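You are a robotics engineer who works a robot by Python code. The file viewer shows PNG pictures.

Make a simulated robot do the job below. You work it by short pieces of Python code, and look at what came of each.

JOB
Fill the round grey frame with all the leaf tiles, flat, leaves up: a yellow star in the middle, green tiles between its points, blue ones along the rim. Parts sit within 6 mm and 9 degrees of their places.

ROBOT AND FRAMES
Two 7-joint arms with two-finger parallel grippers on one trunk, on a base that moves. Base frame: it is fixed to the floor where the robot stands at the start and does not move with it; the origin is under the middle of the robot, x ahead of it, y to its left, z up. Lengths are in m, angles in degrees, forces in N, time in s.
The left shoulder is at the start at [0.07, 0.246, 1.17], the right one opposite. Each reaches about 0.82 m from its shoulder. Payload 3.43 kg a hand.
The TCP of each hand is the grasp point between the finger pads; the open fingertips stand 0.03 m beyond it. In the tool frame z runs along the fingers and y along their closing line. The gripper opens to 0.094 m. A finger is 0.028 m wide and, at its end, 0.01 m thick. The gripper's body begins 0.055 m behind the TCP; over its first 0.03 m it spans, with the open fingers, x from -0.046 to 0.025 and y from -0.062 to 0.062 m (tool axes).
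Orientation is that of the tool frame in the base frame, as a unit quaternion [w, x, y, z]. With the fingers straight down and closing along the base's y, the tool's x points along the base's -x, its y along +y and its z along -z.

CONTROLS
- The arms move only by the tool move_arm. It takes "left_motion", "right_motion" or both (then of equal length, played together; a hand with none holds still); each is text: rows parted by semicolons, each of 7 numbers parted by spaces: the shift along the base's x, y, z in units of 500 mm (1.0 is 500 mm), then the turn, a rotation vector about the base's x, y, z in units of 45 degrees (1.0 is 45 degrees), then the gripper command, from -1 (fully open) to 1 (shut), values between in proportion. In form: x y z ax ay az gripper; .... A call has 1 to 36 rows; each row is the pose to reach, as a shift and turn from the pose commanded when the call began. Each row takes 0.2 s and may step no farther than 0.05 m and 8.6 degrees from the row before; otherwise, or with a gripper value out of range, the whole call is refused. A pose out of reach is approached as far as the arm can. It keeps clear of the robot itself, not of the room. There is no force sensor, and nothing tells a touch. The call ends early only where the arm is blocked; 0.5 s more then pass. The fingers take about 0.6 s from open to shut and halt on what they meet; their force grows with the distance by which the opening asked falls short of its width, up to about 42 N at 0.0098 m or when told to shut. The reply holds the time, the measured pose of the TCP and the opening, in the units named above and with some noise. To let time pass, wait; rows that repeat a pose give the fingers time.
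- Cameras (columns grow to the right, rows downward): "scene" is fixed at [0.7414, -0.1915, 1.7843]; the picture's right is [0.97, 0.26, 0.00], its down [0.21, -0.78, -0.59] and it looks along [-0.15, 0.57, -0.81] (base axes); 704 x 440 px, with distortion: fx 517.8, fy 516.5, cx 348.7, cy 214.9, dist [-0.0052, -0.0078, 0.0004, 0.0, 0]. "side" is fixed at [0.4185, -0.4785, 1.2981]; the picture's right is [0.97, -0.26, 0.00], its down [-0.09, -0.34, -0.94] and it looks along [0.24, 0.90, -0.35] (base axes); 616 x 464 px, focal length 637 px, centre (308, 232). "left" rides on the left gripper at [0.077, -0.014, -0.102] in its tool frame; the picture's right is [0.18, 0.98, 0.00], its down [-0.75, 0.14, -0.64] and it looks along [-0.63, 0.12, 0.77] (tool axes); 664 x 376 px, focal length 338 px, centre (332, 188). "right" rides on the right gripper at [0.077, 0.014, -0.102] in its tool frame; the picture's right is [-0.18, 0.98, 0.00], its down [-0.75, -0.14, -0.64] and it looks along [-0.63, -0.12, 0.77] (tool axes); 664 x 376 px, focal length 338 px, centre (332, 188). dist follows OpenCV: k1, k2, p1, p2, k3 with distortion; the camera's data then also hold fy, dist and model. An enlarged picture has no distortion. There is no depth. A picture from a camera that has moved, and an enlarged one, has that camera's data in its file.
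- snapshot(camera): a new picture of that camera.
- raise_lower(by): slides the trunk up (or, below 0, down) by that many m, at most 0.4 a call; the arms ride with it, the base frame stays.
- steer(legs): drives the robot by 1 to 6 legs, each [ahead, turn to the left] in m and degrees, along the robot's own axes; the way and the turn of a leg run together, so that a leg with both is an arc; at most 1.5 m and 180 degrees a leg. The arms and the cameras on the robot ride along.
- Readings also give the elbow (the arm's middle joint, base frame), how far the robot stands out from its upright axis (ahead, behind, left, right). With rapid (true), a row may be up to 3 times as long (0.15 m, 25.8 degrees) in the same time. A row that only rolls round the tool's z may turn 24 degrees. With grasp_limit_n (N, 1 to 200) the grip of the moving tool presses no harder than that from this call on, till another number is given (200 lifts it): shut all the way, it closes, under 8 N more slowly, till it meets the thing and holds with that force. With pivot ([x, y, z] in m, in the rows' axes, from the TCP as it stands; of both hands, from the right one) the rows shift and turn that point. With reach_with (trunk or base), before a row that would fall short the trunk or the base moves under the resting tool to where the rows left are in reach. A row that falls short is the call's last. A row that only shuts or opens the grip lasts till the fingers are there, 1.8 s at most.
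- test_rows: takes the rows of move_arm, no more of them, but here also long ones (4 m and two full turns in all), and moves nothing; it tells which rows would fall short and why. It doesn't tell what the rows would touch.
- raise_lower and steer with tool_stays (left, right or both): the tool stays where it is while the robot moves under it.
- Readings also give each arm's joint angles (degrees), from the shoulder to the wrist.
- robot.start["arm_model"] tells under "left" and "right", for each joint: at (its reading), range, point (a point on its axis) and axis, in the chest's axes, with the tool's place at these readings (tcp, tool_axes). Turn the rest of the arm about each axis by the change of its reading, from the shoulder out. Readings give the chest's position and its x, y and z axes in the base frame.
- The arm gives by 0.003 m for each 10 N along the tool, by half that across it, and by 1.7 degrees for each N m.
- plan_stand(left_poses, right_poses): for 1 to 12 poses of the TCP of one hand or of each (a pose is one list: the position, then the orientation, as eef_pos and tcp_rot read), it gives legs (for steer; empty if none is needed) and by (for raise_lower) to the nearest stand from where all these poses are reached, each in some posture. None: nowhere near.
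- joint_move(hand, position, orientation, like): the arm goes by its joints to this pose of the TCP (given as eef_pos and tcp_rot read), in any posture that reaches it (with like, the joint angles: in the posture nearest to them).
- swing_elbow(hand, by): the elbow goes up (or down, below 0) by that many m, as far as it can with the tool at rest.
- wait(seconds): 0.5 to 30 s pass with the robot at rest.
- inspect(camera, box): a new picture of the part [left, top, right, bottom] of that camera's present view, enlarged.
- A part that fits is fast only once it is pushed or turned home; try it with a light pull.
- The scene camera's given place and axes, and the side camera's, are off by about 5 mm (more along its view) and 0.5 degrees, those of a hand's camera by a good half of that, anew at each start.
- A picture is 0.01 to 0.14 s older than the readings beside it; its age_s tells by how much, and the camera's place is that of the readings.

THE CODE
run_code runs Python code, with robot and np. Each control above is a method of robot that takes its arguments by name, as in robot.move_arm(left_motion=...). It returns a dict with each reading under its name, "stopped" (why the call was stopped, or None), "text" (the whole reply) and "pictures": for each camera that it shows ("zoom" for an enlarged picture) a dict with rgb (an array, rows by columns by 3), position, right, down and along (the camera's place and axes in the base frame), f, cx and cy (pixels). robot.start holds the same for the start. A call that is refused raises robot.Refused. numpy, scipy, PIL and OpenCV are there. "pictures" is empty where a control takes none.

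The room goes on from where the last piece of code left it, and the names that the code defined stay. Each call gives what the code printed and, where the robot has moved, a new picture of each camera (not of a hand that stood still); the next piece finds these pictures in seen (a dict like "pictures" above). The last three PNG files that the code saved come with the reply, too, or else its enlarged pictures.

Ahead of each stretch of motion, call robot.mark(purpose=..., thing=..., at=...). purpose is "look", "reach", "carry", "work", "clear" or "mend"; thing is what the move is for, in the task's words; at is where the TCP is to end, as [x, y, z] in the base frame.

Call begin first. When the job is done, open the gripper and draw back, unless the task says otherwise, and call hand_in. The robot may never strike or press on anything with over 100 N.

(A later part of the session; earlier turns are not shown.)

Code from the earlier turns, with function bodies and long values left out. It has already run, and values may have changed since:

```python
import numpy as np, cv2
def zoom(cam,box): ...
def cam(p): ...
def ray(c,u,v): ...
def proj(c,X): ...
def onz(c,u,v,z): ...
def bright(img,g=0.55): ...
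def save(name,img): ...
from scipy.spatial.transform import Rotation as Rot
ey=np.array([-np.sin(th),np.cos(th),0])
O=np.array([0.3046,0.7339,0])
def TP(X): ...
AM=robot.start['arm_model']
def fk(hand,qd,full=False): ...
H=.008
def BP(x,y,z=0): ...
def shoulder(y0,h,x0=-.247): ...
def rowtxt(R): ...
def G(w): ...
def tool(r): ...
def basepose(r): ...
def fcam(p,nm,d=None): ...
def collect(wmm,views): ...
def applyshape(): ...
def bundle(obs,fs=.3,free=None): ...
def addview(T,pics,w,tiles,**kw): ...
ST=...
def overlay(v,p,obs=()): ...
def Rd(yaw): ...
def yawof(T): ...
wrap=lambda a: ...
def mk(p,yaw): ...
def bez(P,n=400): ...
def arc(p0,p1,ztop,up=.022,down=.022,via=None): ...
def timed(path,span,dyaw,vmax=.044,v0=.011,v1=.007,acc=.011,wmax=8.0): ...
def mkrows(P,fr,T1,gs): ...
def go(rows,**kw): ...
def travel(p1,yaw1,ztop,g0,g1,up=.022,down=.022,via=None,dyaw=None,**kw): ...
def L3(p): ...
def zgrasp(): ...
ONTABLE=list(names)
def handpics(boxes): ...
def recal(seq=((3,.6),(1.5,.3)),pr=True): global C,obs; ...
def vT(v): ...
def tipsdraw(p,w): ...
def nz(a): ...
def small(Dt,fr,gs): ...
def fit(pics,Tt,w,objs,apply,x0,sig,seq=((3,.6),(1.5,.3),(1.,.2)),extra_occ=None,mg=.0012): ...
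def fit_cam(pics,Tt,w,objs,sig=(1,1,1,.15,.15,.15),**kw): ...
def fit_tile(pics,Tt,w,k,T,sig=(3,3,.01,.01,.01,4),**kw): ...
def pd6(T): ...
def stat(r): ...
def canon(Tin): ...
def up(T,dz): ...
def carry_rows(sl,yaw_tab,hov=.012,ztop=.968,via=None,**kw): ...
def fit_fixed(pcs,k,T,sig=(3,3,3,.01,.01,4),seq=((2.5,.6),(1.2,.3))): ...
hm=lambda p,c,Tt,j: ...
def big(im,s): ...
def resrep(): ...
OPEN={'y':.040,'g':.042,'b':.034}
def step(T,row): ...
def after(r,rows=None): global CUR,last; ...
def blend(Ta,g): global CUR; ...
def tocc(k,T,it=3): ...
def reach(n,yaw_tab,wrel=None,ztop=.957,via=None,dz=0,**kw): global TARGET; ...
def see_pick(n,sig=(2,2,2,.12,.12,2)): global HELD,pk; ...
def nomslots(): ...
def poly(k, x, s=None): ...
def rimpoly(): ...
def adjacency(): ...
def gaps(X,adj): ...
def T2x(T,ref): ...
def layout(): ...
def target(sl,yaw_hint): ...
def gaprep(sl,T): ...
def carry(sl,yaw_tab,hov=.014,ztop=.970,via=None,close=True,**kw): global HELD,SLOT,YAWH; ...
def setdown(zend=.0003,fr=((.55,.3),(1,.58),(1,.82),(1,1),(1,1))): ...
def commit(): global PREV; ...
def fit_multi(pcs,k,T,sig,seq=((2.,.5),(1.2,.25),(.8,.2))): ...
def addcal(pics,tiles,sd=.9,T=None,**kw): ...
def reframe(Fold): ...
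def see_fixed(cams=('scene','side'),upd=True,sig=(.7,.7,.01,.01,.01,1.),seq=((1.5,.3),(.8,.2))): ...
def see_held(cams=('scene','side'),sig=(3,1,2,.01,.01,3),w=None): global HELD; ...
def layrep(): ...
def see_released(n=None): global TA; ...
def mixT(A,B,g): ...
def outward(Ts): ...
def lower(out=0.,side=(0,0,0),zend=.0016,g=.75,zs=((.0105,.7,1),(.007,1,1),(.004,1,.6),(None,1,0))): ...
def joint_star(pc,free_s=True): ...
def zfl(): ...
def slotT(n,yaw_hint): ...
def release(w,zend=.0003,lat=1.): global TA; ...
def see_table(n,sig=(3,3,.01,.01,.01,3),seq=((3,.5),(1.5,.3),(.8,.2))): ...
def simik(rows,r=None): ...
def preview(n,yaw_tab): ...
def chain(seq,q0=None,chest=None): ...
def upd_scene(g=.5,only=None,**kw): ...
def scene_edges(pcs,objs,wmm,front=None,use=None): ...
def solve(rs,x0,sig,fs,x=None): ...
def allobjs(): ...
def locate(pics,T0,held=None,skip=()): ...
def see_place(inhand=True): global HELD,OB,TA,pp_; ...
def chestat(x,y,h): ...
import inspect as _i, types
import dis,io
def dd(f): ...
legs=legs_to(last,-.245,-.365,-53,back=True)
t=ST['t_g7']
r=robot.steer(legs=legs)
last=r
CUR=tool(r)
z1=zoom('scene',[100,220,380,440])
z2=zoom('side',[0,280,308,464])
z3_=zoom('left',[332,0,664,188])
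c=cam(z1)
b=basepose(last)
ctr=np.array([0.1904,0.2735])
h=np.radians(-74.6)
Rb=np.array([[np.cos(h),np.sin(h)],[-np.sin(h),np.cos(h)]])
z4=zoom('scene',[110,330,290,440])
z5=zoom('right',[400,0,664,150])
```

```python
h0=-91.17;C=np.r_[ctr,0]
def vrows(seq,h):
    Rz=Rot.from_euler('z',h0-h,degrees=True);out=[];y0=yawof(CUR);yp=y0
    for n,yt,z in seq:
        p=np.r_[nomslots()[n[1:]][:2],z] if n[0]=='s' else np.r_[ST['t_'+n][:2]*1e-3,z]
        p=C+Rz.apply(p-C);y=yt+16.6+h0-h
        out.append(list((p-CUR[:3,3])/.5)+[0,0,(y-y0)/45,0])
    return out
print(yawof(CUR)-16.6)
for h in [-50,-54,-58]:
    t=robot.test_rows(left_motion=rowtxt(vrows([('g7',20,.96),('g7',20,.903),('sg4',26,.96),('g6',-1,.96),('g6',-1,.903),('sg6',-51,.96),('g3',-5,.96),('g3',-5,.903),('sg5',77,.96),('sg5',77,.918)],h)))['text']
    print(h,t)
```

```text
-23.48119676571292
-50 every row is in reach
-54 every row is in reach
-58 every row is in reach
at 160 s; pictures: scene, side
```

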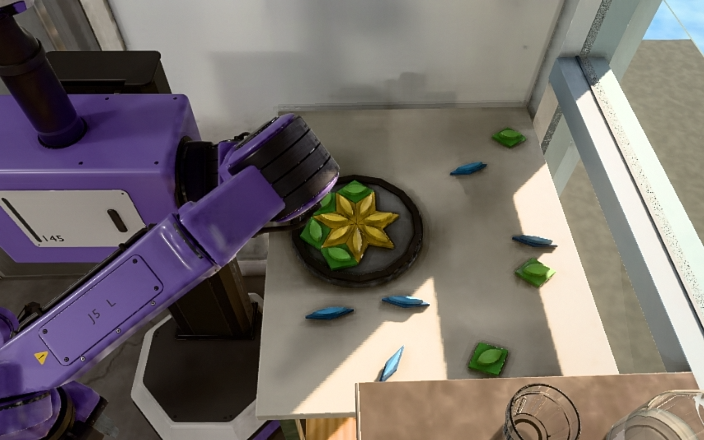

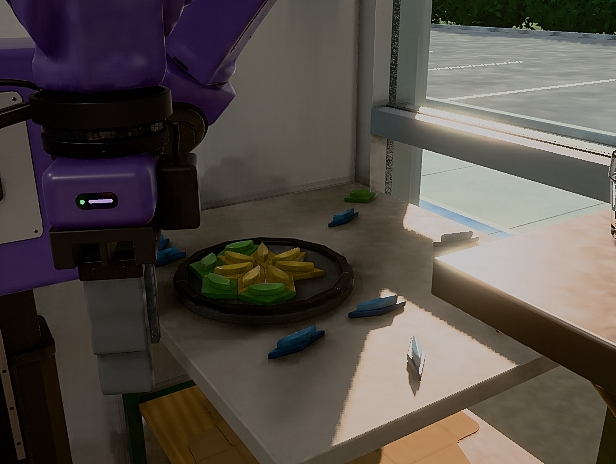

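```python
ns=nomslots();names=['g3','g6','g7','b1','b2','b3','b4','b5','b6','b7'];sl=['g4','g5','g6']+['b%d'%i for i in range(7)]
print({s:(TP(np.r_[ns[s][:2],0])[:2].round(3).tolist(),round(wrap(ns[s][2]-16.6))) for s in sl})
print('h    '+' '.join('%5s'%n for n in names)+' | '+' '.join('%5s'%s for s in sl))
for h in [-70,-60,-54,-48,-42,-35,-25,-15,-5,5,15]:
    S=shoulder(-.4077,h,-.2407)
    print('%4d '%h+' '.join('%.3f'%np.linalg.norm(TP(np.r_[ST['t_'+n][:2]*1e-3,0])[:2]-S) for n in names)+' | '+' '.join('%.3f'%np.linalg.norm(TP(np.r_[ns[s][:2],0])[:2]-S) for s in sl),S.round(3))
for h in [-45,-40,-35,-30]:
    t=robot.test_rows(left_motion=rowtxt(vrows([('g7',20,.96),('g3',-5,.96),('g3',-5,.903)],h)))['text']
    print(h,t[:200])
```

```text
{'g4': ([0.233, -0.455], 26), 'g5': ([0.281, -0.394], 77), 'g6': ([0.263, -0.318], 129), 'b0': ([0.145, -0.274], 26), 'b1': ([0.085, -0.35], 77), 'b2': ([0.106, -0.444], 129), 'b3': ([0.194, -0.486], 0), 'b4': ([0.281, -0.444], 52), 'b5': ([0.302, -0.349], 103), 'b6': ([0.242, -0.274], 155)}
h       g3    g6    g7    b1    b2    b3    b4    b5    b6    b7 |    g4    g5    g6    b0    b1    b2    b3    b4    b5    b6
 -70 0.634 0.550 0.498 0.249 0.190 0.485 0.559 0.315 0.220 0.372 | 0.228 0.266 0.259 0.174 0.080 0.107 0.204 0.272 0.291 0.255 [ 0.014 -0.389]
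 -60 0.623 0.567 0.530 0.209 0.153 0.477 0.570 0.345 0.261 0.412 | 0.250 0.278 0.257 0.155 0.077 0.140 0.234 0.291 0.295 0.245 [ 0.007 -0.345]
 -54 0.621 0.582 0.552 0.189 0.135 0.478 0.581 0.367 0.287 0.437 | 0.269 0.291 0.264 0.152 0.090 0.164 0.256 0.308 0.304 0.246 [-0.   -0.32]
 -48 0.623 0.599 0.576 0.173 0.124 0.483 0.596 0.391 0.314 0.463 | 0.291 0.308 0.275 0.157 0.110 0.190 0.280 0.328 0.318 0.253 [-0.011 -0.295]
 -42 0.628 0.620 0.601 0.163 0.121 0.492 0.614 0.417 0.341 0.490 | 0.315 0.328 0.291 0.169 0.134 0.216 0.306 0.350 0.335 0.266 [-0.024 -0.272]
 -35 0.640 0.646 0.632 0.159 0.128 0.508 0.638 0.447 0.372 0.521 | 0.345 0.355 0.314 0.189 0.164 0.247 0.336 0.379 0.359 0.285 [-0.042 -0.246]
 -25 0.664 0.687 0.676 0.170 0.154 0.538 0.677 0.492 0.415 0.565 | 0.389 0.397 0.352 0.226 0.208 0.292 0.381 0.422 0.399 0.320 [-0.073 -0.214]
 -15 0.696 0.731 0.720 0.197 0.191 0.574 0.720 0.536 0.456 0.607 | 0.434 0.441 0.395 0.268 0.252 0.335 0.425 0.466 0.442 0.361 [-0.109 -0.188]
  -5 0.734 0.775 0.763 0.234 0.234 0.615 0.764 0.579 0.495 0.647 | 0.477 0.486 0.439 0.312 0.296 0.376 0.467 0.511 0.486 0.405 [-0.149 -0.169]
   5 0.776 0.819 0.804 0.277 0.278 0.659 0.808 0.619 0.530 0.683 | 0.519 0.529 0.483 0.357 0.338 0.415 0.508 0.554 0.531 0.449 [-0.192 -0.157]
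  15 0.820 0.862 0.841 0.321 0.323 0.703 0.852 0.657 0.562 0.716 | 0.559 0.571 0.527 0.400 0.377 0.451 0.545 0.594 0.574 0.493 [-0.237 -0.152]
-45 left hand would fall short: row 3 (row 3: the arm is stretched; short by 0.017 m and 0.0 degrees; the last pose is in reach with the trunk moved by -0.05 m; with reach_with the robot looks for a place
-40 left hand would fall short: row 2, 3 (row 2: the arm is stretched; short by 0.012 m and 0.0 degrees; no clear posture reaches the last pose from here; it does with the base 0.2 m ahead and 0.0 to the 
-35 left hand would fall short: row 1, 2, 3 (row 1: the arm is stretched; short by 0.007 m and 0.0 degrees; no clear posture reaches the last pose from here; it does with the base 0.1 m ahead and 0.0 to t
-30 left hand would fall short: row 1, 2, 3 (row 1: the arm is stretched; short by 0.033 m and 2.0 degrees; no clear posture reaches the last pose from here; it does with the base 0.2 m ahead and 0.0 to t
at 160 s; pictures: scene, side
```

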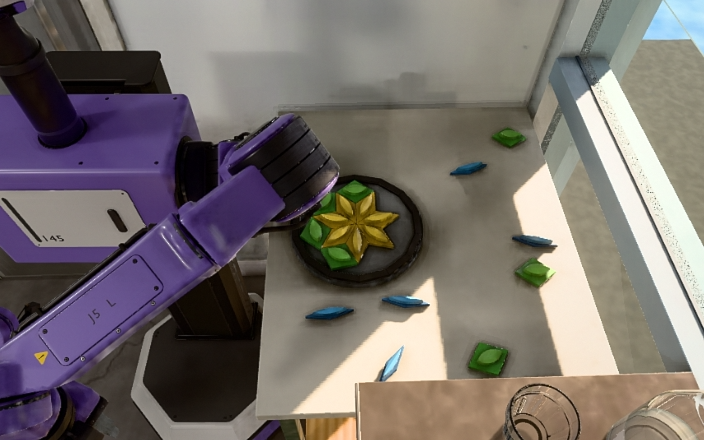

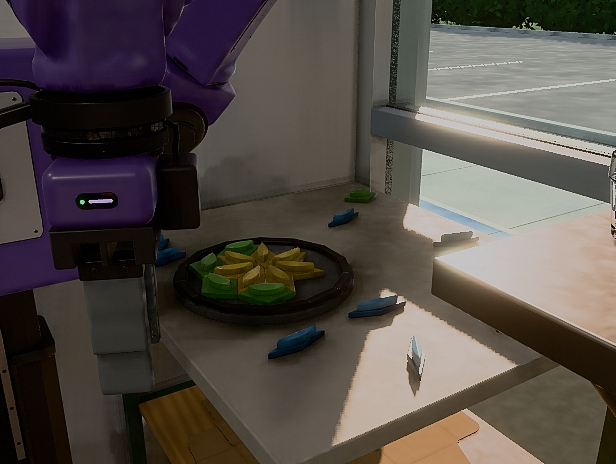

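```python
def vrow1(p,yt,h):
    Rz=Rot.from_euler('z',h0-h,degrees=True);p=C+Rz.apply(p-C);y=yt+16.6+h0-h
    return list((p-CUR[:3,3])/.5)+[0,0,(y-yawof(CUR))/45,0]
for h in [-49,-52,-55]:
  o=[]
  for ex in [0,.003,.006,.01,.015]:
    p=BP(.582+ex*.94,-.107+ex*.34,.903)
    t=robot.test_rows(left_motion=rowtxt(vrows([('g7',20,.96),('sg6',-51,.96)],h)+[vrow1(p+[0,0,.055],-5,h),vrow1(p,-5,h)]))['text'];o.append(t[:60])
  print(h,o)
qq=chain([('g7',20),('sg4',26),('g6',-1),('sg6',-51),('g3',-5),('sg5',77),('b4',-15),('sb3',0),('b3',16),('sb4',52),('b5',-8),('sb5',-77)],last['left_joint angles'],chestat(-.2407,-.4077,-51))
print(AM['left']['range'])
```

```text
-49 ['left hand would fall short: row 3, 4 (row 3: joint 4 at its ', 'left hand would fall short: row 3, 4 (row 3: joint 4 at its ', 'left hand would fall short: row 3, 4 (row 3: joint 4 at its ', 'left hand would fall short: row 3, 4 (row 3: joint 4 at its ', 'left hand would fall short: row 3, 4 (row 3: joint 4 at its ']
-52 ['left hand would fall short: row 3, 4 (row 3: joint 4 at its ', 'left hand would fall short: row 3, 4 (row 3: joint 4 at its ', 'left hand would fall short: row 3, 4 (row 3: joint 4 at its ', 'left hand would fall short: row 3, 4 (row 3: joint 4 at its ', 'left hand would fall short: row 3, 4 (row 3: joint 4 at its ']
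-55 ['left hand would fall short: row 3, 4 (row 3: joint 4 at its ', 'left hand would fall short: row 3, 4 (row 3: joint 4 at its ', 'left hand would fall short: row 3, 4 (row 3: joint 4 at its ', 'left hand would fall short: row 3, 4 (row 3: joint 4 at its ', 'left hand would fall short: row 3, 4 (row 3: joint 4 at its ']
Traceback (most recent call last):
  File "code102", line 10, in <module>
    qq=chain([('g7',20),('sg4',26),('g6',-1),('sg6',-51),('g3',-5),('sg5',77),('b4',-15),('sb3',0),('b3',16),('sb4',52),('b5',-8),('sb5',-77)],last['left_joint angles'],chestat(-.2407,-.4077,-51))
  File "code74", line 15, in chain
    el=TP(pc_+Rc@pts[3]);my=max(my,el[1]);m6=min(m6,abs(qq[5]))
  File "code8", line 6, in TP
    def TP(X): X=np.array(X,float);return np.array([(X-O)@ex,(X-O)@ey,X[2]])
                                                    ~~~~~^~~
ValueError: matmul: Input operand 1 does not have enough dimensions (has 0, gufunc core with signature (n?,k),(k,m?)->(n?,m?) requires 1)
at 160 s; pictures: scene, side
```

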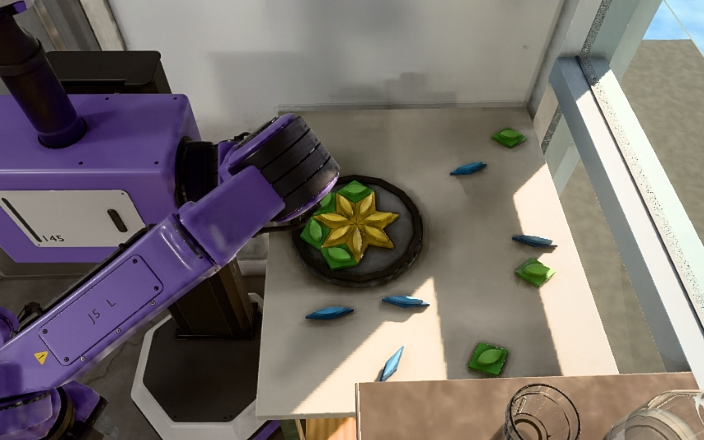

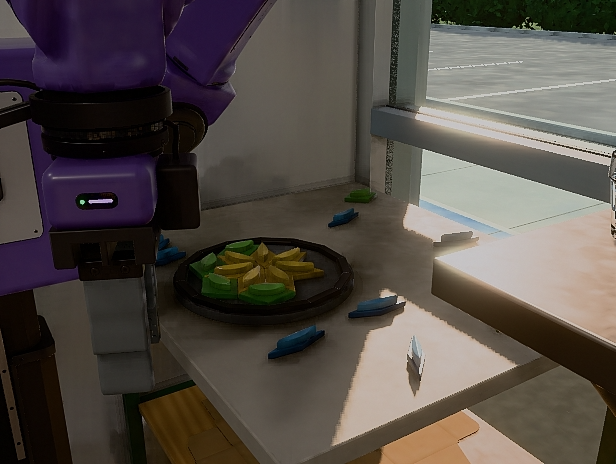

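```python
ex=np.array([ey[1],-ey[0],0.]);print(ex,ey,O,TP(CUR[:3,3]))
def gl(co):
    s=set(i.argval for i in dis.get_instructions(co) if i.opname in('LOAD_GLOBAL','STORE_GLOBAL'))
    for k_ in co.co_consts:
        if isinstance(k_,types.CodeType): s|=gl(k_)
    return s
import builtins
used={}
for k_,v_ in list(globals().items()):
    if isinstance(v_,types.FunctionType) and v_.__globals__ is globals():
        for n_ in gl(v_.__code__):
            if not hasattr(builtins,n_) and not isinstance(globals().get(n_),(types.FunctionType,types.ModuleType)): used.setdefault(n_,[]).append(k_)
for n_ in sorted(used): print(n_,used[n_][:8])
```

```text
[0.9583 0.2857 0.    ] [-0.2857  0.9583  0.    ] [0.3046 0.7339 0.    ] [-0.1521 -0.8616  1.1185]
AM ['fk', 'simik', 'chain']
BOXP ['see_place', 'see_released']
BV ['tilerings']
C ['recal', 'vrows', 'vrow1']
CN ['reach', 'carry', 'release']
CUR ['mkrows', 'after', 'travel', 'small', 'carry_rows', 'blend', 'reach', 'see_pick']
E ['hcam', 'vcam']
FLIP ['see_pick', 'carry', 'see_place', 'see_held']
FS ['model', 'omask', 'show', 'applyshape', 'rimpoly']
G0 ['layout']
GEO ['rh', 'lens', 'leafhull', 'leafpts', 'applyshape', 'tilerings', 'joint_star']
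H ['leafhull', 'draw', 'silmask', 'leafpts', 'edges', 'zgrasp', 'tilerings', 'reach']
HALF ['rh', 'tilerings']
HELD ['carry_rows', 'hm', 'see_pick', 'carry', 'see_place', 'setdown', 'commit', 'see_held']
HL ['leafhull', 'draw', 'leafpts']
K ['joint_star']
LEAFW ['carry']
LOG ['blend']
O ['TP', 'BP']
OB ['see_place']
ONTABLE ['carry']
OPEN ['reach']
PAD ['bundle']
PLACED ['layout', 'gaprep', 'commit', 'reframe', 'see_fixed', 'see_released', 'joint_star', 'upd_scene']
PREV ['reach', 'commit']
PRI ['bundle', 'addview', 'addcal']
Rot ['Rtool', 'fk', 'Tm', 'Tq', 'dT', 'mkrows', 'small', 'pd6']
SLOT ['carry', 'see_place', 'setdown', 'commit', 'see_released', 'release', 'lower']
SN ['slots', 'adjacency']
ST ['hcam', 'fcam', 'tileT', 'frameT', 'vcam', 'collect', 'applyshape', 'bundle']
TA ['see_place', 'setdown', 'commit', 'see_held', 'see_released', 'release', 'lower']
TARGET ['reach', 'carry', 'see_held']
TIL ['table']
VIEWS ['addview', 'recal']
X ['cost']
YAWH ['carry', 'see_place', 'setdown', 'release', 'lower']
ZF ['zfl']
ZT ['cost']
c ['cost']
c1 ['res']
ca ['comp']
cb ['comp']
cc ['comp']
cd ['comp']
ex ['TP', 'BP']
ey ['TP', 'BP']
h0 ['vrows', 'vrow1']
ibot ['res']
inner ['res']
inv ['bundle', 'after', 'fit', 'carry_rows', 'blend', 'see_pick', 'carry', 'see_place']
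k ['cost']
last ['after', 'reach', 'see_pick', 'carry', 'see_place', 'addcal', 'see_held', 'see_released']
linear_sum_assignment ['bott']
m ['cost']
mode ['un']
names ['table']
o1 ['res']
obot ['res']
obs ['recal', 'resrep']
outer ['res']
pk ['see_pick']
pp_ ['see_place']
robot ['zoom', 'go', 'reach', 'carry', 'see_held', 'release', 'see_table', 'preview']
sp ['score', 'score2', 'score3']
tp ['score', 'score2', 'score3']
at 160 s; pictures: none, as the robot has not moved
```

```python
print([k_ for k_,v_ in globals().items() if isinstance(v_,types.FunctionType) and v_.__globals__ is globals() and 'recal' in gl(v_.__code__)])
for hh in [-49,-52,-55]:
  o=[]
  for e_ in [0,.003,.006,.01,.015]:
    p=BP(.582+e_*.94,-.107+e_*.34,.903)
    t=robot.test_rows(left_motion=rowtxt(vrows([('g7',20,.96),('sg6',-51,.96)],hh)+[vrow1(p+[0,0,.055],-5,hh),vrow1(p,-5,hh)]))['text'];o.append(t[:100])
  print(hh,o)
qq=chain([('g7',20),('sg4',26),('g6',-1),('sg6',-51),('g3',-5),('sg5',77),('b4',-15),('sb3',0),('b3',16),('sb4',52),('b5',-8),('sb5',-77)],last['left_joint angles'],chestat(-.2407,-.4077,-51))
print(AM['left']['range'])
```

```text
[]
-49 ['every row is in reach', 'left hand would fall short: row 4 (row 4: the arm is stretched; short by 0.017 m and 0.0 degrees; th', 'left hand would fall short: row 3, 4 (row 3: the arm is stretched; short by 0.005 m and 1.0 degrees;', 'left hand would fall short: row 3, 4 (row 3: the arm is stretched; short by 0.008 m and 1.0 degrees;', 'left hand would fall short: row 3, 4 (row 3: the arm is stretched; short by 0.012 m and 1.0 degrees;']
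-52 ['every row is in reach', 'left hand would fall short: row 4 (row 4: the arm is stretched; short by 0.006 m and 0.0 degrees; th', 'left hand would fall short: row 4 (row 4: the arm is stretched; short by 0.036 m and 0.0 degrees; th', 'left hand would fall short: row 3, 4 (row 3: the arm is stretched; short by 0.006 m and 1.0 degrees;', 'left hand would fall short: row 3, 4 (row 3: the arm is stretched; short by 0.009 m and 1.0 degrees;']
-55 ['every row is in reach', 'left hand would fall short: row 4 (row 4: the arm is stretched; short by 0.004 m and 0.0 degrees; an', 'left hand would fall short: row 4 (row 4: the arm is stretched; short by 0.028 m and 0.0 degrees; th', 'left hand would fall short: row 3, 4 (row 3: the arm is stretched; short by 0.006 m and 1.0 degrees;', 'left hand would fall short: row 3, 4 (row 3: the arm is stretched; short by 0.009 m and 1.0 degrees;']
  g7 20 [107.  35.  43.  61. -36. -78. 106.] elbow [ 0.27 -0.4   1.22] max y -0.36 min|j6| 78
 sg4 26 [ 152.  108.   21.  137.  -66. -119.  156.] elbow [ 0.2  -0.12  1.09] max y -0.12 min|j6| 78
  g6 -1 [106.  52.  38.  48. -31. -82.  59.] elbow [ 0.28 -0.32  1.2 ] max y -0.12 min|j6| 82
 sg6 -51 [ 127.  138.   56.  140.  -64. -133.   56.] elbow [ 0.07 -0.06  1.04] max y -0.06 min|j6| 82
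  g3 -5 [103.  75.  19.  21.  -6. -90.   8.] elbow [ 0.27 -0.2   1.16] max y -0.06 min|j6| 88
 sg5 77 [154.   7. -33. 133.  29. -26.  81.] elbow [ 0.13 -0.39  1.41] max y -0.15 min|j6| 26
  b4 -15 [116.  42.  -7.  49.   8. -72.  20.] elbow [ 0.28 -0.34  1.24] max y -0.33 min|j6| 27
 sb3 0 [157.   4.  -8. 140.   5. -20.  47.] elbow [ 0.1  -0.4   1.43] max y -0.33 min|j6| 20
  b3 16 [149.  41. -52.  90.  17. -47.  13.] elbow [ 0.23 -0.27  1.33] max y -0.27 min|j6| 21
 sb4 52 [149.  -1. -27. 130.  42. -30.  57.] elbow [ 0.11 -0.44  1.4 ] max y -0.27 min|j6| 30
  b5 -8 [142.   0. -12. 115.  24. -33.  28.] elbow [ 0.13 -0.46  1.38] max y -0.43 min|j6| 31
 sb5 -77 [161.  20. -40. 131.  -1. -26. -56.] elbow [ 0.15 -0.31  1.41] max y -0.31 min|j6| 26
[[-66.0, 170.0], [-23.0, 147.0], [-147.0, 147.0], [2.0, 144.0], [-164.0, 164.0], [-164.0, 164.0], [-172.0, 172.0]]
at 160 s; pictures: scene, side
```

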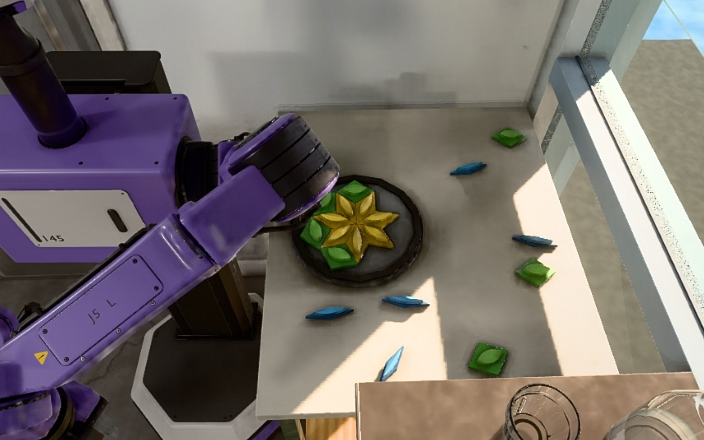

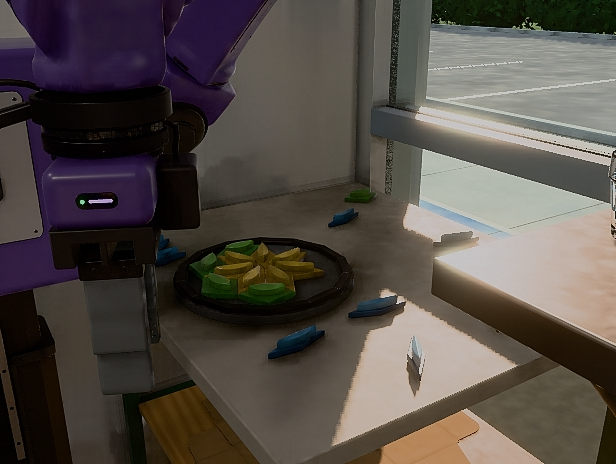

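```python
def swing(q0,dz):
    q_=np.array(q0,float);P0,R0,pts,axs=fk('left',q_,True);z0=pts[3][2]
    for it in range(2000):
        P_,R_,pts,axs=fk('left',q_,True);pts=np.array(pts);axs=np.array(axs)
        J=np.r_[np.cross(axs,P_-pts).T,axs.T];n_=np.linalg.svd(J)[2][-1]
        ge=np.array([np.cross(axs[i],pts[3]-pts[i])[2] if i<3 else 0 for i in range(7)])@n_
        if (pts[3][2]-z0)*np.sign(dz)>=abs(dz) or abs(ge)<.003: break
        e=np.r_[P0-P_,Rot.from_matrix(R0@R_.T).as_rotvec()]
        q_+=np.degrees(np.linalg.pinv(J)@e+n_*np.sign(ge*dz)*.005)
    return q_,pts[3][2]-z0
SEQ=[('g7',20),('sg4',26),('g6',-1),('sg6',-51),('g3',-5),('sg5',77),('b4',-15),('sb3',0),('b3',16),('sb4',52),('b5',-8),('sb5',-77)]
for dz in [.03,.05,.07]:
    q_,d_=swing(last['left_joint angles'],dz);print(dz,q_.round(),round(d_,3))
    qq=chain(SEQ[:6],q_,chestat(-.2407,-.4077,-52))
dd(simik)
```

```text
0.03 [153.  17.  39. 104.  -9. -80. 136.] 0.03
  g7 20 [112.  32.  29.  63. -26. -72. 100.] elbow [ 0.26 -0.42  1.24] max y -0.37 min|j6| 72
 sg4 26 [168.  38. -16. 138. -54. -40. 121.] elbow [ 0.19 -0.26  1.38] max y -0.23 min|j6| 40
  g6 -1 [113.  46.  16.  50. -15. -76.  51.] elbow [ 0.28 -0.34  1.23] max y -0.26 min|j6| 40
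 sg6 -51 [165.  17. -48. 140.   6. -20. -45.] elbow [ 0.14 -0.32  1.43] max y -0.22 min|j6| 20
  g3 -5 [103.  69. -20.  21.  34. -88.   0.] elbow [ 0.27 -0.22  1.17] max y -0.22 min|j6| 22
 sg5 77 [148.  -0. -37. 134.  52. -31.  63.] elbow [ 0.12 -0.44  1.4 ] max y -0.21 min|j6| 31
0.05 [159.   9.  31. 104.   1. -75. 125.] 0.05
  g7 20 [115.  26.  18.  63. -14. -68.  94.] elbow [ 0.24 -0.44  1.26] max y -0.38 min|j6| 67
 sg4 26 [162.  21. -17. 138. -31. -26.  96.] elbow [ 0.15 -0.33  1.42] max y -0.30 min|j6| 26
  g6 -1 [114.  41.   5.  50.  -3. -73.  46.] elbow [ 0.28 -0.36  1.23] max y -0.32 min|j6| 27
 sg6 -51 [164.  16. -48. 140.  11. -20. -50.] elbow [ 0.14 -0.32  1.43] max y -0.26 min|j6| 20
  g3 -5 [103.  69. -22.  21.  36. -88.  -0.] elbow [ 0.27 -0.22  1.17] max y -0.22 min|j6| 22
 sg5 77 [147.  -2. -37. 134.  56. -32.  62.] elbow [ 0.11 -0.44  1.4 ] max y -0.22 min|j6| 32
0.07 [166.  -4.  21. 104.  19. -72. 110.] 0.061
  g7 20 [117.  16.   3.  63.   5. -64.  83.] elbow [ 0.22 -0.47  1.27] max y -0.41 min|j6| 63
 sg4 26 [160.  14. -18. 138. -12. -22.  79.] elbow [ 0.13 -0.36  1.42] max y -0.36 min|j6| 22
  g6 -1 [114.  39.   1.  50.   1. -72.  44.] elbow [ 0.27 -0.37  1.24] max y -0.33 min|j6| 24
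 sg6 -51 [165.  17. -48. 140.   6. -20. -45.] elbow [ 0.14 -0.32  1.43] max y -0.26 min|j6| 20
  g3 -5 [103.  69. -20.  21.  34. -88.   0.] elbow [ 0.27 -0.22  1.17] max y -0.22 min|j6| 22
 sg5 77 [148.  -0. -37. 134.  53. -31.  63.] elbow [ 0.12 -0.44  1.4 ] max y -0.21 min|j6| 31
## simik (rows, r=None) 
 
 r copy to_bool pop_jump_if_true:to L1 pop_top last =>r np .array + NULL|self r 'left_joint angles' [] float call2 =>qq np .array + NULL|self r 'chest axes' [] call1 .T =>Rc np .array + NULL|self r 'chest position' [] call1 =>pc_ fk + NULL 'left' qq call2 unpack_sequence =>P0, R0 L0 =>out np .zeros + NULL|self 6 call1 =>prev 
 np .array + NULL|self AM 'left' [] 'range' [] float call2 8 -8 L2 + =>lim 
 rows get_iter extended_arg for_iter:to L9 =>row 
 np .linspace + NULL|self 0 1 6 call3 1 None binary_slice get_iter extended_arg for_iter:to L8 =>f 
 prev np .array + NULL|self row None 6 binary_slice call1 prev - f * + =>a, P0 Rc .T a None 3 binary_slice @ 0.5 * + =>Pd Rot .from_rotvec + NULL|self Rc .T np .radians + NULL|self a 3 6 binary_slice 45 * call1 @ call1 .as_matrix + NULL|self call0 R0 @ =>Rd_ 
 range + NULL 2 call1 get_iter extended_arg for_iter:to L7 =>it 
 fk + NULL 'left' qq True call3 unpack_sequence =>P =>R_ =>pts =>axs np .r_ np .cross + NULL|self axs P pts - call2 .T axs .T T2 [] =>J np .r_ Pd P - Rot .from_matrix + NULL|self Rd_ R_ .T @ call1 .as_rotvec + NULL|self call0 T2 [] =>e np .ones + NULL|self 7 call1 =>W 
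 range + NULL 2 call1 get_iter for_iter:to L6 =>_ 
 np .degrees + NULL|self W J .T np .linalg .solve + NULL|self J W * J .T @ 1e-06 np .eye + NULL|self 6 call1 * + e call2 @ * call1 =>dq 0.01 W qq dq + lim None None sl 0 T2 [] compare_op:< dq 0 compare_op:< & qq dq + lim None None sl 1 T2 [] compare_op:> dq 0 compare_op:> & | => jump_backward:to L5 
 end_for pop_top 
 qq dq + =>qq extended_arg jump_backward:to L4 
 end_for pop_top extended_arg jump_backward:to L3 
 end_for pop_top 
 np .array + NULL|self row None 6 binary_slice call1 =>prev, out .append + NULL|self TP + NULL pc_, Rc fk + NULL 'left' qq True call3 2 [] 3 [] @ + call1 call1 pop_top extended_arg jump_backward:to L2 
 end_for pop_top 
 qq .round + NULL|self 0 call1 np .array + NULL|self out call1 T2 return_value
at 160 s; pictures: none, as the robot has not moved
```

```python
r=robot.steer(legs=[[0,38.5]]);print(r['stopped']);last=r
def where(r):
    b_=basepose(r);T_=tool(r);print('base',TP(np.r_[r['robot x, y, heading'][:2],0])[:2].round(4),round(b_[2]-16.6,2),'tcp',TP(T_[:3,3]).round(4),round(yawof(T_)-16.6,1),r['left_joint angles'],'elbow',TP(r['left_elbow']).round(3))
where(r)
if not r['stopped']:
    r=robot.swing_elbow(hand='left',by=.045);print(r['stopped']);last=r;where(r)
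CUR=tool(last)
```

```text
None
base [-0.2409 -0.4057] -52.83 tcp [ 0.109  -0.7075  1.1185] 14.8 [145.0, 25.2, 49.7, 104.2, -18.1, -87.7, 147.1] elbow [ 0.182 -0.389  1.387]
None
base [-0.2409 -0.4056] -52.85 tcp [ 0.1094 -0.7072  1.1183] 14.8 [157.5, 11.9, 33.9, 104.3, -2.8, -76.5, 129.1] elbow [ 0.111 -0.394  1.428]
at 164 s; pictures: scene, right, left, side
```

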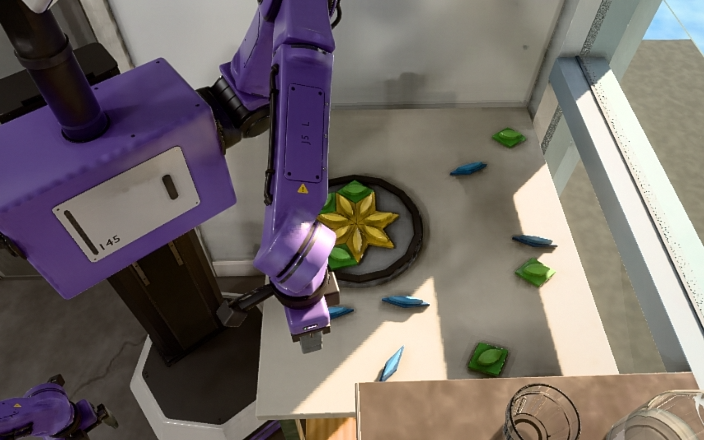

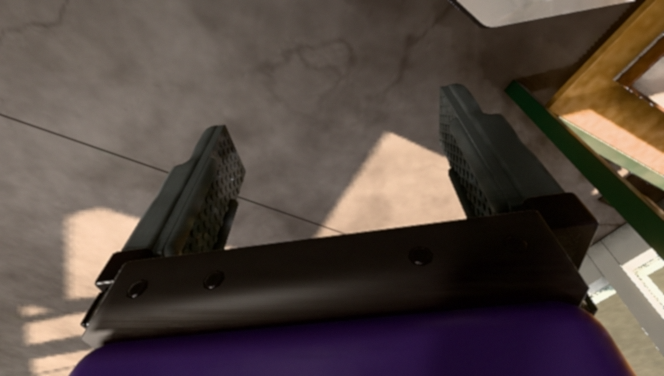

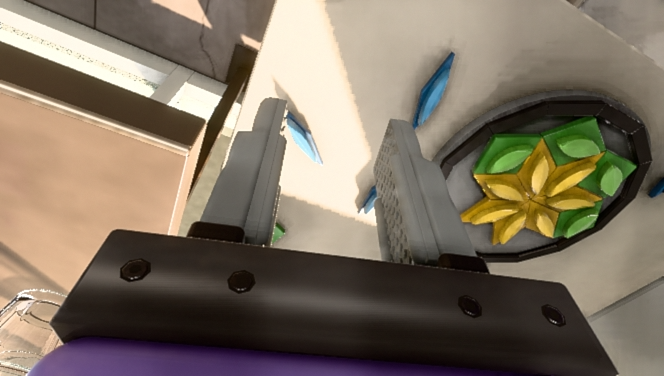

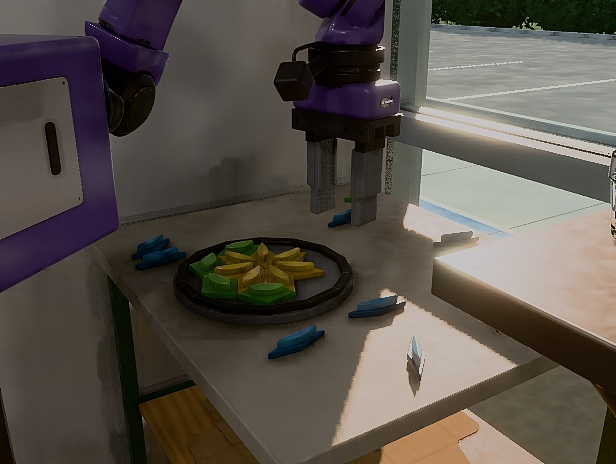

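```python
dd(see_table);dd(preview);dd(T2x)
print({n:np.round(ST['t_'+n],1).tolist() for n in ONTABLE})
```

```text
## see_table (n, sig=(3, 3, 0.01, 0.01, 0.01, 3), seq=((3, 0.5), (1.5, 0.3), (0.8, 0.2))) 
 
 tileT + NULL n call1 =>T proj + NULL fcam + NULL robot .start 'pictures' [] 'scene' [] 'scene' call2 T None 3 sl 3 T2 [] call2 0 [] .astype + NULL|self int call1 unpack_sequence =>u, v zoom + NULL 'scene' int + NULL u 58 - call1 int + NULL v 40 - call1 int + NULL u 59 + call1 int + NULL v 33 + call1 L4 call2 =>p fcam + NULL p 'scene' call2 =>c 
 fit_multi + NULL p, c None T3 L1 n 0 [] T, sig seq call5 unpack_sequence =>T1, x =>ob, rr print + NULL n, x .round + NULL|self 2 call1 stat + NULL rr call1 call3 pop_top T1 show + NULL p, c n 0 [] T1 T2 L1 ob 0 [] 2 [] L1 1.3 ('g',) call_kw T2 return_value
## preview (n, yaw_tab) 
 
 ST 't_' n + [] =>t, t 2 [] 180 np .round + NULL|self yaw_tab 16.6 + t 2 [] - 180 / call1 * + =>a travel + NULL t 0 [] 0.001 * t 1 [] 0.001 * 0.902 L3 a 0.957 0 0 call5 =>rows 
 simik + NULL rows call1 unpack_sequence =>qq, el print + NULL n, qq 'elbow end' el -1 [] .round + NULL|self 2 call1 'max y' el None None sl 1 T2 [] .max + NULL|self call0 .round + NULL|self 3 call1 robot .test_rows + NULL|self rowtxt + NULL rows call1 ('left_motion',) call_kw 'text' [] call7 pop_top return_const:None
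## T2x (T, ref) 
 
 np .degrees + NULL|self np .arctan2 + NULL|self T (1, 0) [] T (0, 0) [] call2 call1 =>a np .array + NULL|self T (0, 3) [] 1000.0 * T (1, 3) [] 1000.0 * ref 2 [] a, ref 2 [] - 90 + 180 % + 90 - L3 call1 return_value
{'g3': [893.2, 798.0, 11.2], 'g6': [977.2, 421.5, 15.1], 'g7': [903.9, 212.1, 36.6], 'b1': [428.3, 613.7, 43.6], 'b2': [442.2, 554.4, 23.9], 'b3': [809.3, 666.0, 32.5], 'b4': [972.7, 497.3, 2.1], 'b5': [734.7, 286.1, 8.3], 'b6': [598.0, 223.2, 24.6], 'b7': [734.8, 151.7, 71.6]}
at 164 s; pictures: none, as the robot has not moved
```

```python
ims=[]
for n in ['g7','g6','g3']:
    T1,im=see_table(n);ST['t_'+n]=T2x(T1,ST['t_'+n]);ims.append(im)
save('a.png',np.vstack(ims))
def tgt(n,yaw_tab,dz=.0004):
    t=ST['t_'+n];a_=t[2]+180*np.round((yaw_tab+16.6-t[2])/180)
    return np.array([t[0]*1e-3,t[1]*1e-3,ST['z'][0]*1e-3+H+.0015+.03+dz]),a_
def approach(ctrl,p1,y1,w,down=.022):
    b_=p1+[0,0,down]
    path=np.vstack([bez([CUR[:3,3]]+ctrl+[b_+[0,0,.05],b_],300),np.linspace(b_,p1,30)])
    dy=wrap(y1-yawof(CUR));P_,fr=timed(path,(0,270),dy,v0=.012)
    return mkrows(P_,fr,dict(dyaw=dy,R=Rd(y1)),[G(w)]*len(P_)),P_
p1,y1=tgt('g7',20);rows,P_=approach([BP(.22,-.62,1.08),BP(.40,-.655,1.03)],p1,y1,OPEN['g'])
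print(np.array([TP(p_) for p_ in P_]).round(3));print(simik(rows));print(robot.test_rows(left_motion=rowtxt(rows))['text'])
```

```text
g7 [-0.08 -0.04  0.    0.   -0.    0.05] n 62 med 0.03 in 1.00
g6 [ 0.04 -0.09 -0.   -0.    0.   -0.04] n 54 med 0.04 in 0.96
g3 [ 0.1   0.19 -0.   -0.   -0.    0.05] n 56 med 0.13 in 1.00
[[ 0.122 -0.698  1.114]
 [ 0.143 -0.686  1.107]
 [ 0.174 -0.672  1.097]
 [ 0.212 -0.662  1.084]
 [ 0.25  -0.655  1.07 ]
 [ 0.288 -0.653  1.055]
 [ 0.325 -0.653  1.038]
 [ 0.361 -0.656  1.018]
 [ 0.391 -0.661  0.995]
 [ 0.412 -0.666  0.971]
 [ 0.423 -0.67   0.947]
 [ 0.425 -0.671  0.926]
 [ 0.425 -0.671  0.911]
 [ 0.425 -0.671  0.902]]
(array([114.,  29.,  21.,  63., -19., -67.,  96.]), array([[ 0.1185, -0.3866,  1.4265],
       [ 0.1288, -0.3762,  1.4241],
       [ 0.1432, -0.366 ,  1.4184],
       [ 0.1598, -0.3596,  1.4091],
       [ 0.1763, -0.3586,  1.3971],
       [ 0.1924, -0.3624,  1.3825],
       [ 0.2078, -0.3707,  1.3649],
       [ 0.2221, -0.3831,  1.3437],
       [ 0.2336, -0.3977,  1.3202],
       [ 0.2415, -0.4117,  1.2974],
       [ 0.246 , -0.4222,  1.2785],
       [ 0.2484, -0.4283,  1.2659],
       [ 0.2497, -0.4317,  1.2578],
       [ 0.2505, -0.4338,  1.2525]]))
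every row is in reach
at 164 s; pictures: scene, side, a.png
```

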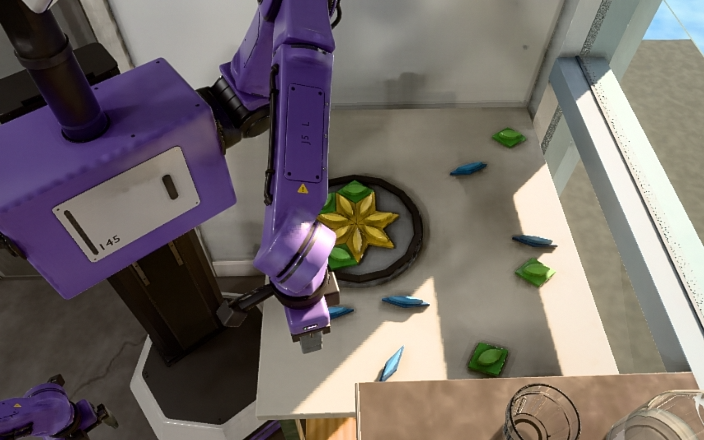

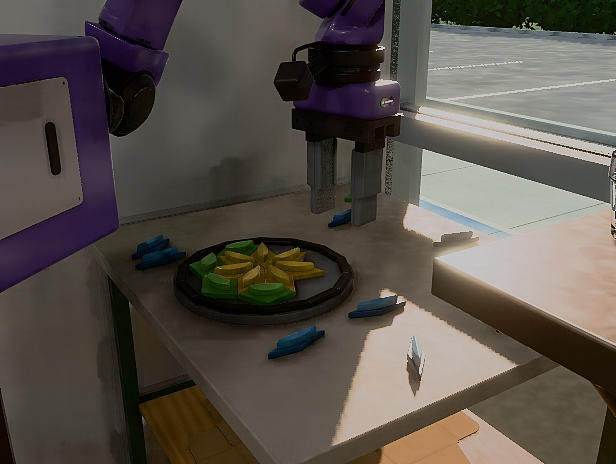

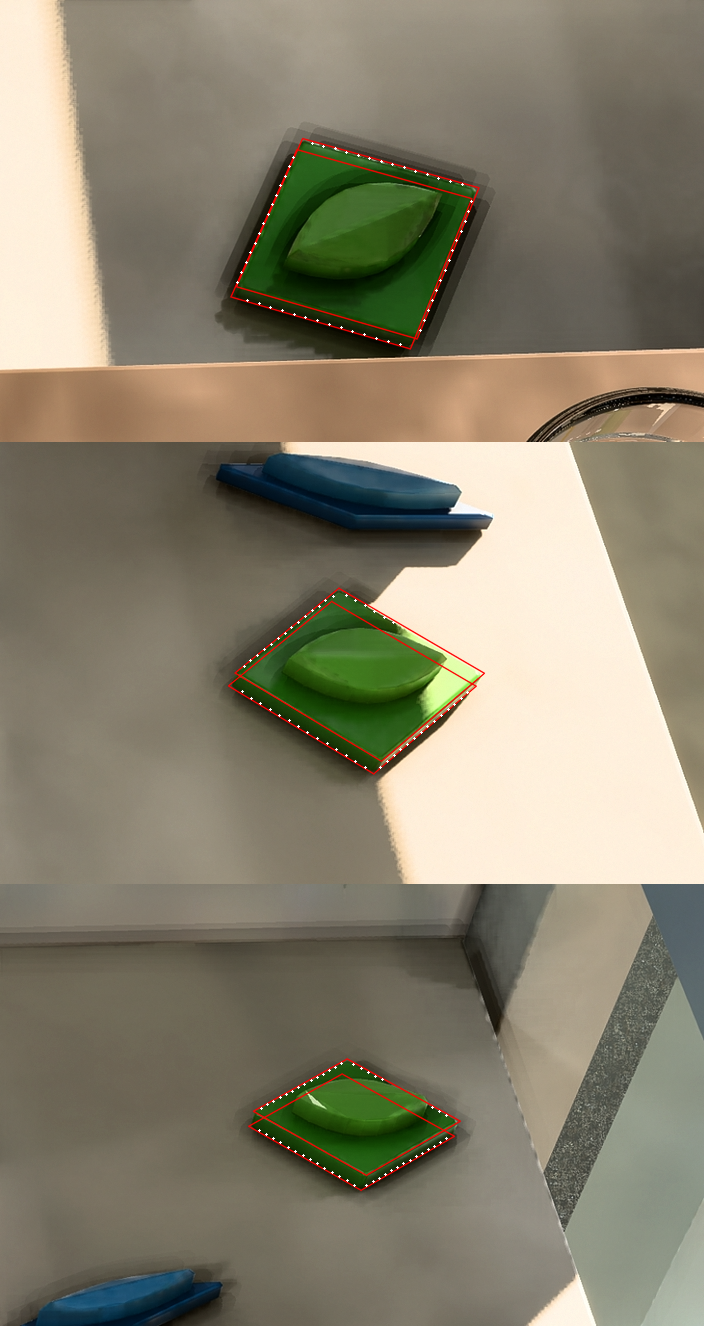

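```python
TARGET='g7';robot.mark(purpose='reach',thing='green leaf tile',at=L3(p1))
r=go(rows);save('a.png',see_pick('g7'))
```

```text
t 167.5 read-cmd [-0.59 -0.46 -0.09  0.04  0.25  0.26] w 0.0423 q [114.1, 28.5, 20.5, 63.0, -18.0, -67.4, 94.9] elbow [ 0.25 -0.43  1.25] chest 1.1717
g7 in tool [ 0.38 -0.3  40.01 -0.   -0.   -0.21] sd [0.18 0.09 0.33] n 37 med 0.02 in 1.00
at 167 s; pictures: scene, left, side, a.png
```

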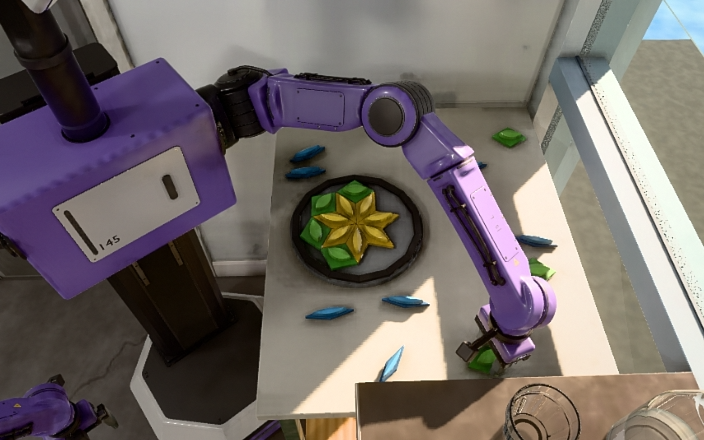

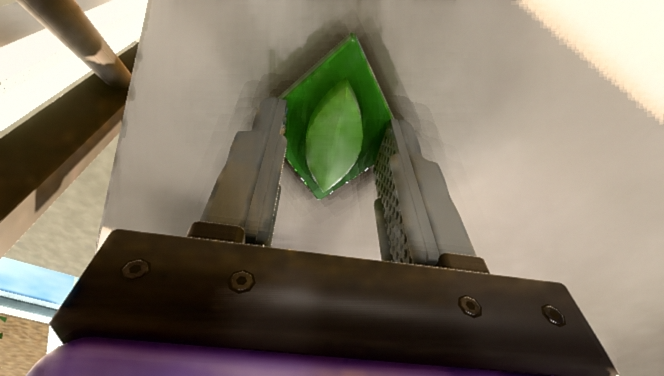

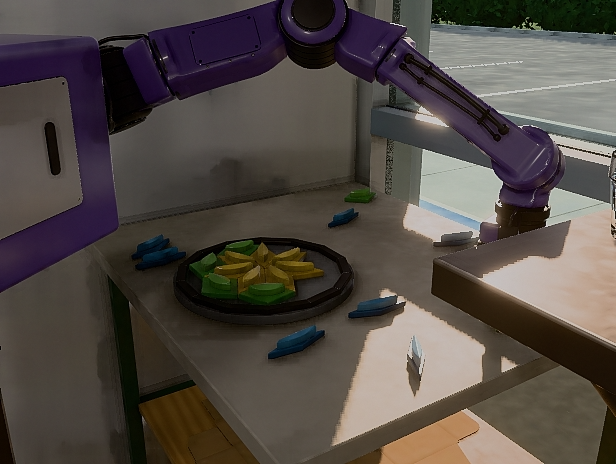

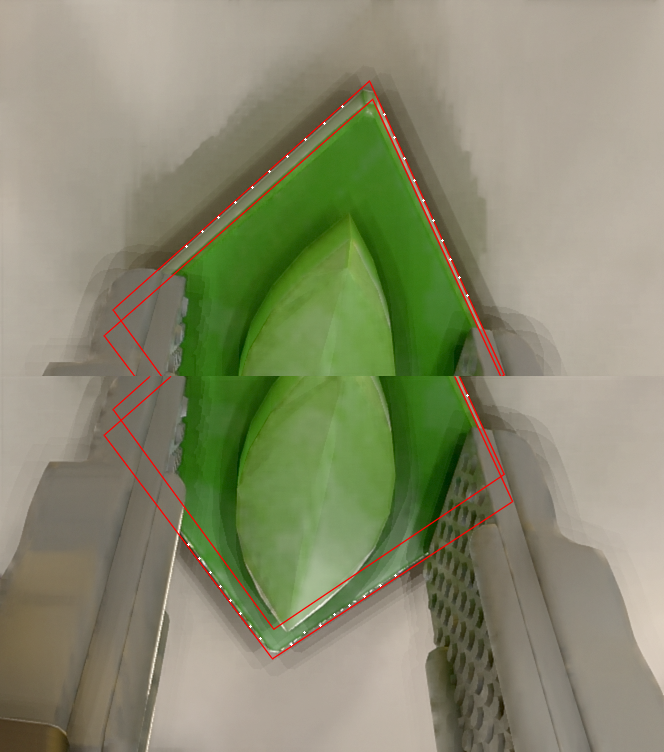

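```python
r=carry('g4',26,out=.0008);save('a.png',see_place())
```

```text
t 169.3 read-cmd [-0.55 -0.68  0.41  0.04  0.25  0.26] w 0.023 q [114.0, 28.4, 20.5, 62.9, -17.8, -67.4, 94.8] elbow [ 0.25 -0.43  1.25] chest 1.1717
t 172.5 read-cmd [-0.23  1.58  1.33  0.    0.    0.13] w 0.023 q [162.1, 16.5, -19.4, 138.8, -19.8, -23.6, 84.8] elbow [ 0.14 -0.35  1.42] chest 1.1714
in hand [ 0.49 -0.18 39.6  -0.   -0.   -0.22] shift [-0.1   0.02  0.41  0.   -0.    0.22] n 34 med 0.04 in 1.00
locate [0.47 0.47 0.95 0.01 0.03 0.15] sd [0.17 0.24 0.38] n 104 med 0.09 in 0.94 {'y0': (22, 0.03), 'y2': (4, 0.05), 'g3': (27, 0.1), 'g2': (7, 0.08), 'F': (15, 0.09), 'y6': (20, 0.07), 'g0': (9, 0.31)}
actual-cmd [0.33 1.42 1.74 0.01 0.03 0.23]
tile in target [-0.45  0.63 12.67 -0.01  0.03 -0.  ] {'y3.0': [0.1, -0.0], 'y4.1': [0.6, 0.6]}
at 172 s; pictures: scene, left, side, a.png
```

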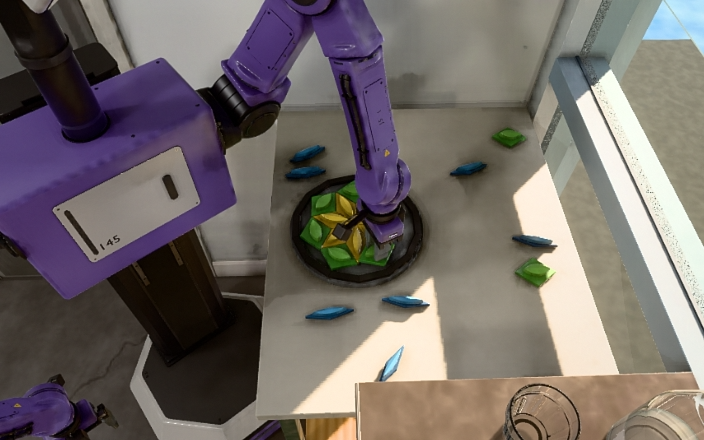

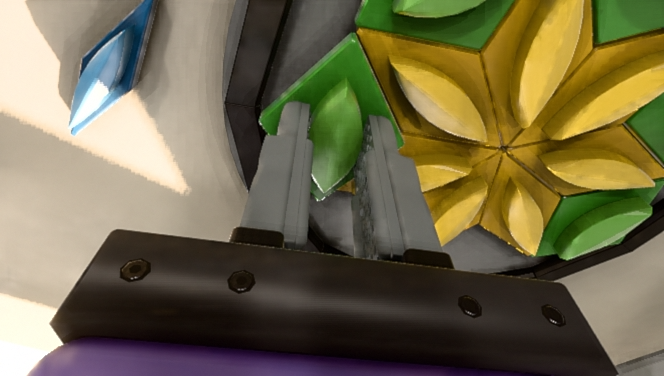

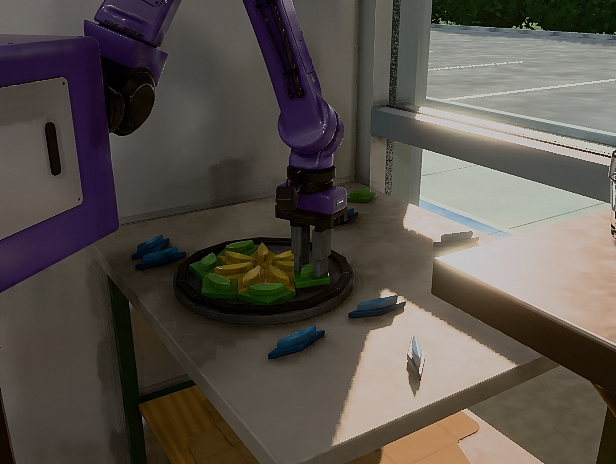

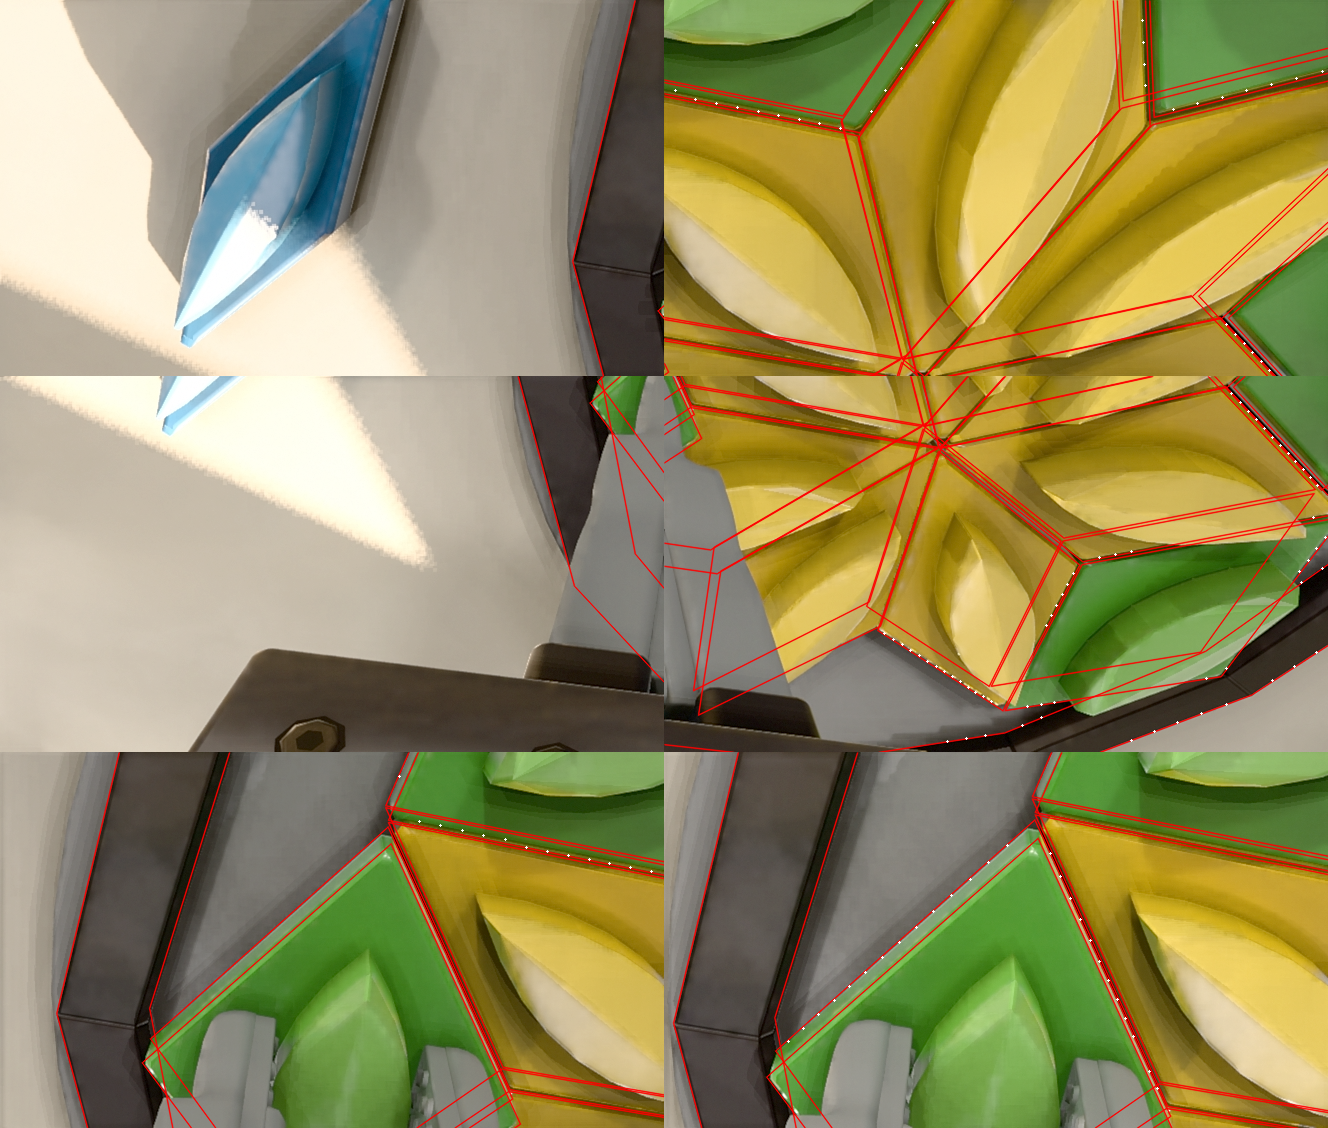

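```python
r=lower(out=.0007,g=.85);save('a.png',see_place(inhand=False))
```

```text
rows mm [[0.7, -0.4, -2.2], [1.0, -0.6, -5.7], [0.9, -0.4, -9.2], [0.6, -0.0, -11.9]] -0.03
t 173.6 read-cmd [-0.49  0.19  0.36  0.11  0.04  0.1 ] w 0.023 q [159.2, 16.7, -19.1, 138.1, -20.6, -21.2, 84.3] elbow [ 0.15 -0.36  1.42] chest 1.1714
locate [0.06 0.44 0.88 0.03 0.04 0.13] sd [0.15 0.23 0.37] n 72 med 0.06 in 0.96 {'y0': (11, 0.04), 'y2': (5, 0.01), 'g3': (28, 0.05), 'g2': (4, 0.12), 'F': (4, 0.26), 'y6': (17, 0.07), 'g0': (3, 0.26)}
actual-cmd [-0.24  0.55  1.1   0.09  0.06  0.19]
tile in target [ 0.48 -0.71  1.45 -0.09  0.06 -0.  ] {'y3.0': [1.7, 1.6], 'y4.1': [1.0, 1.0]}
at 174 s; pictures: scene, left, side, a.png
```

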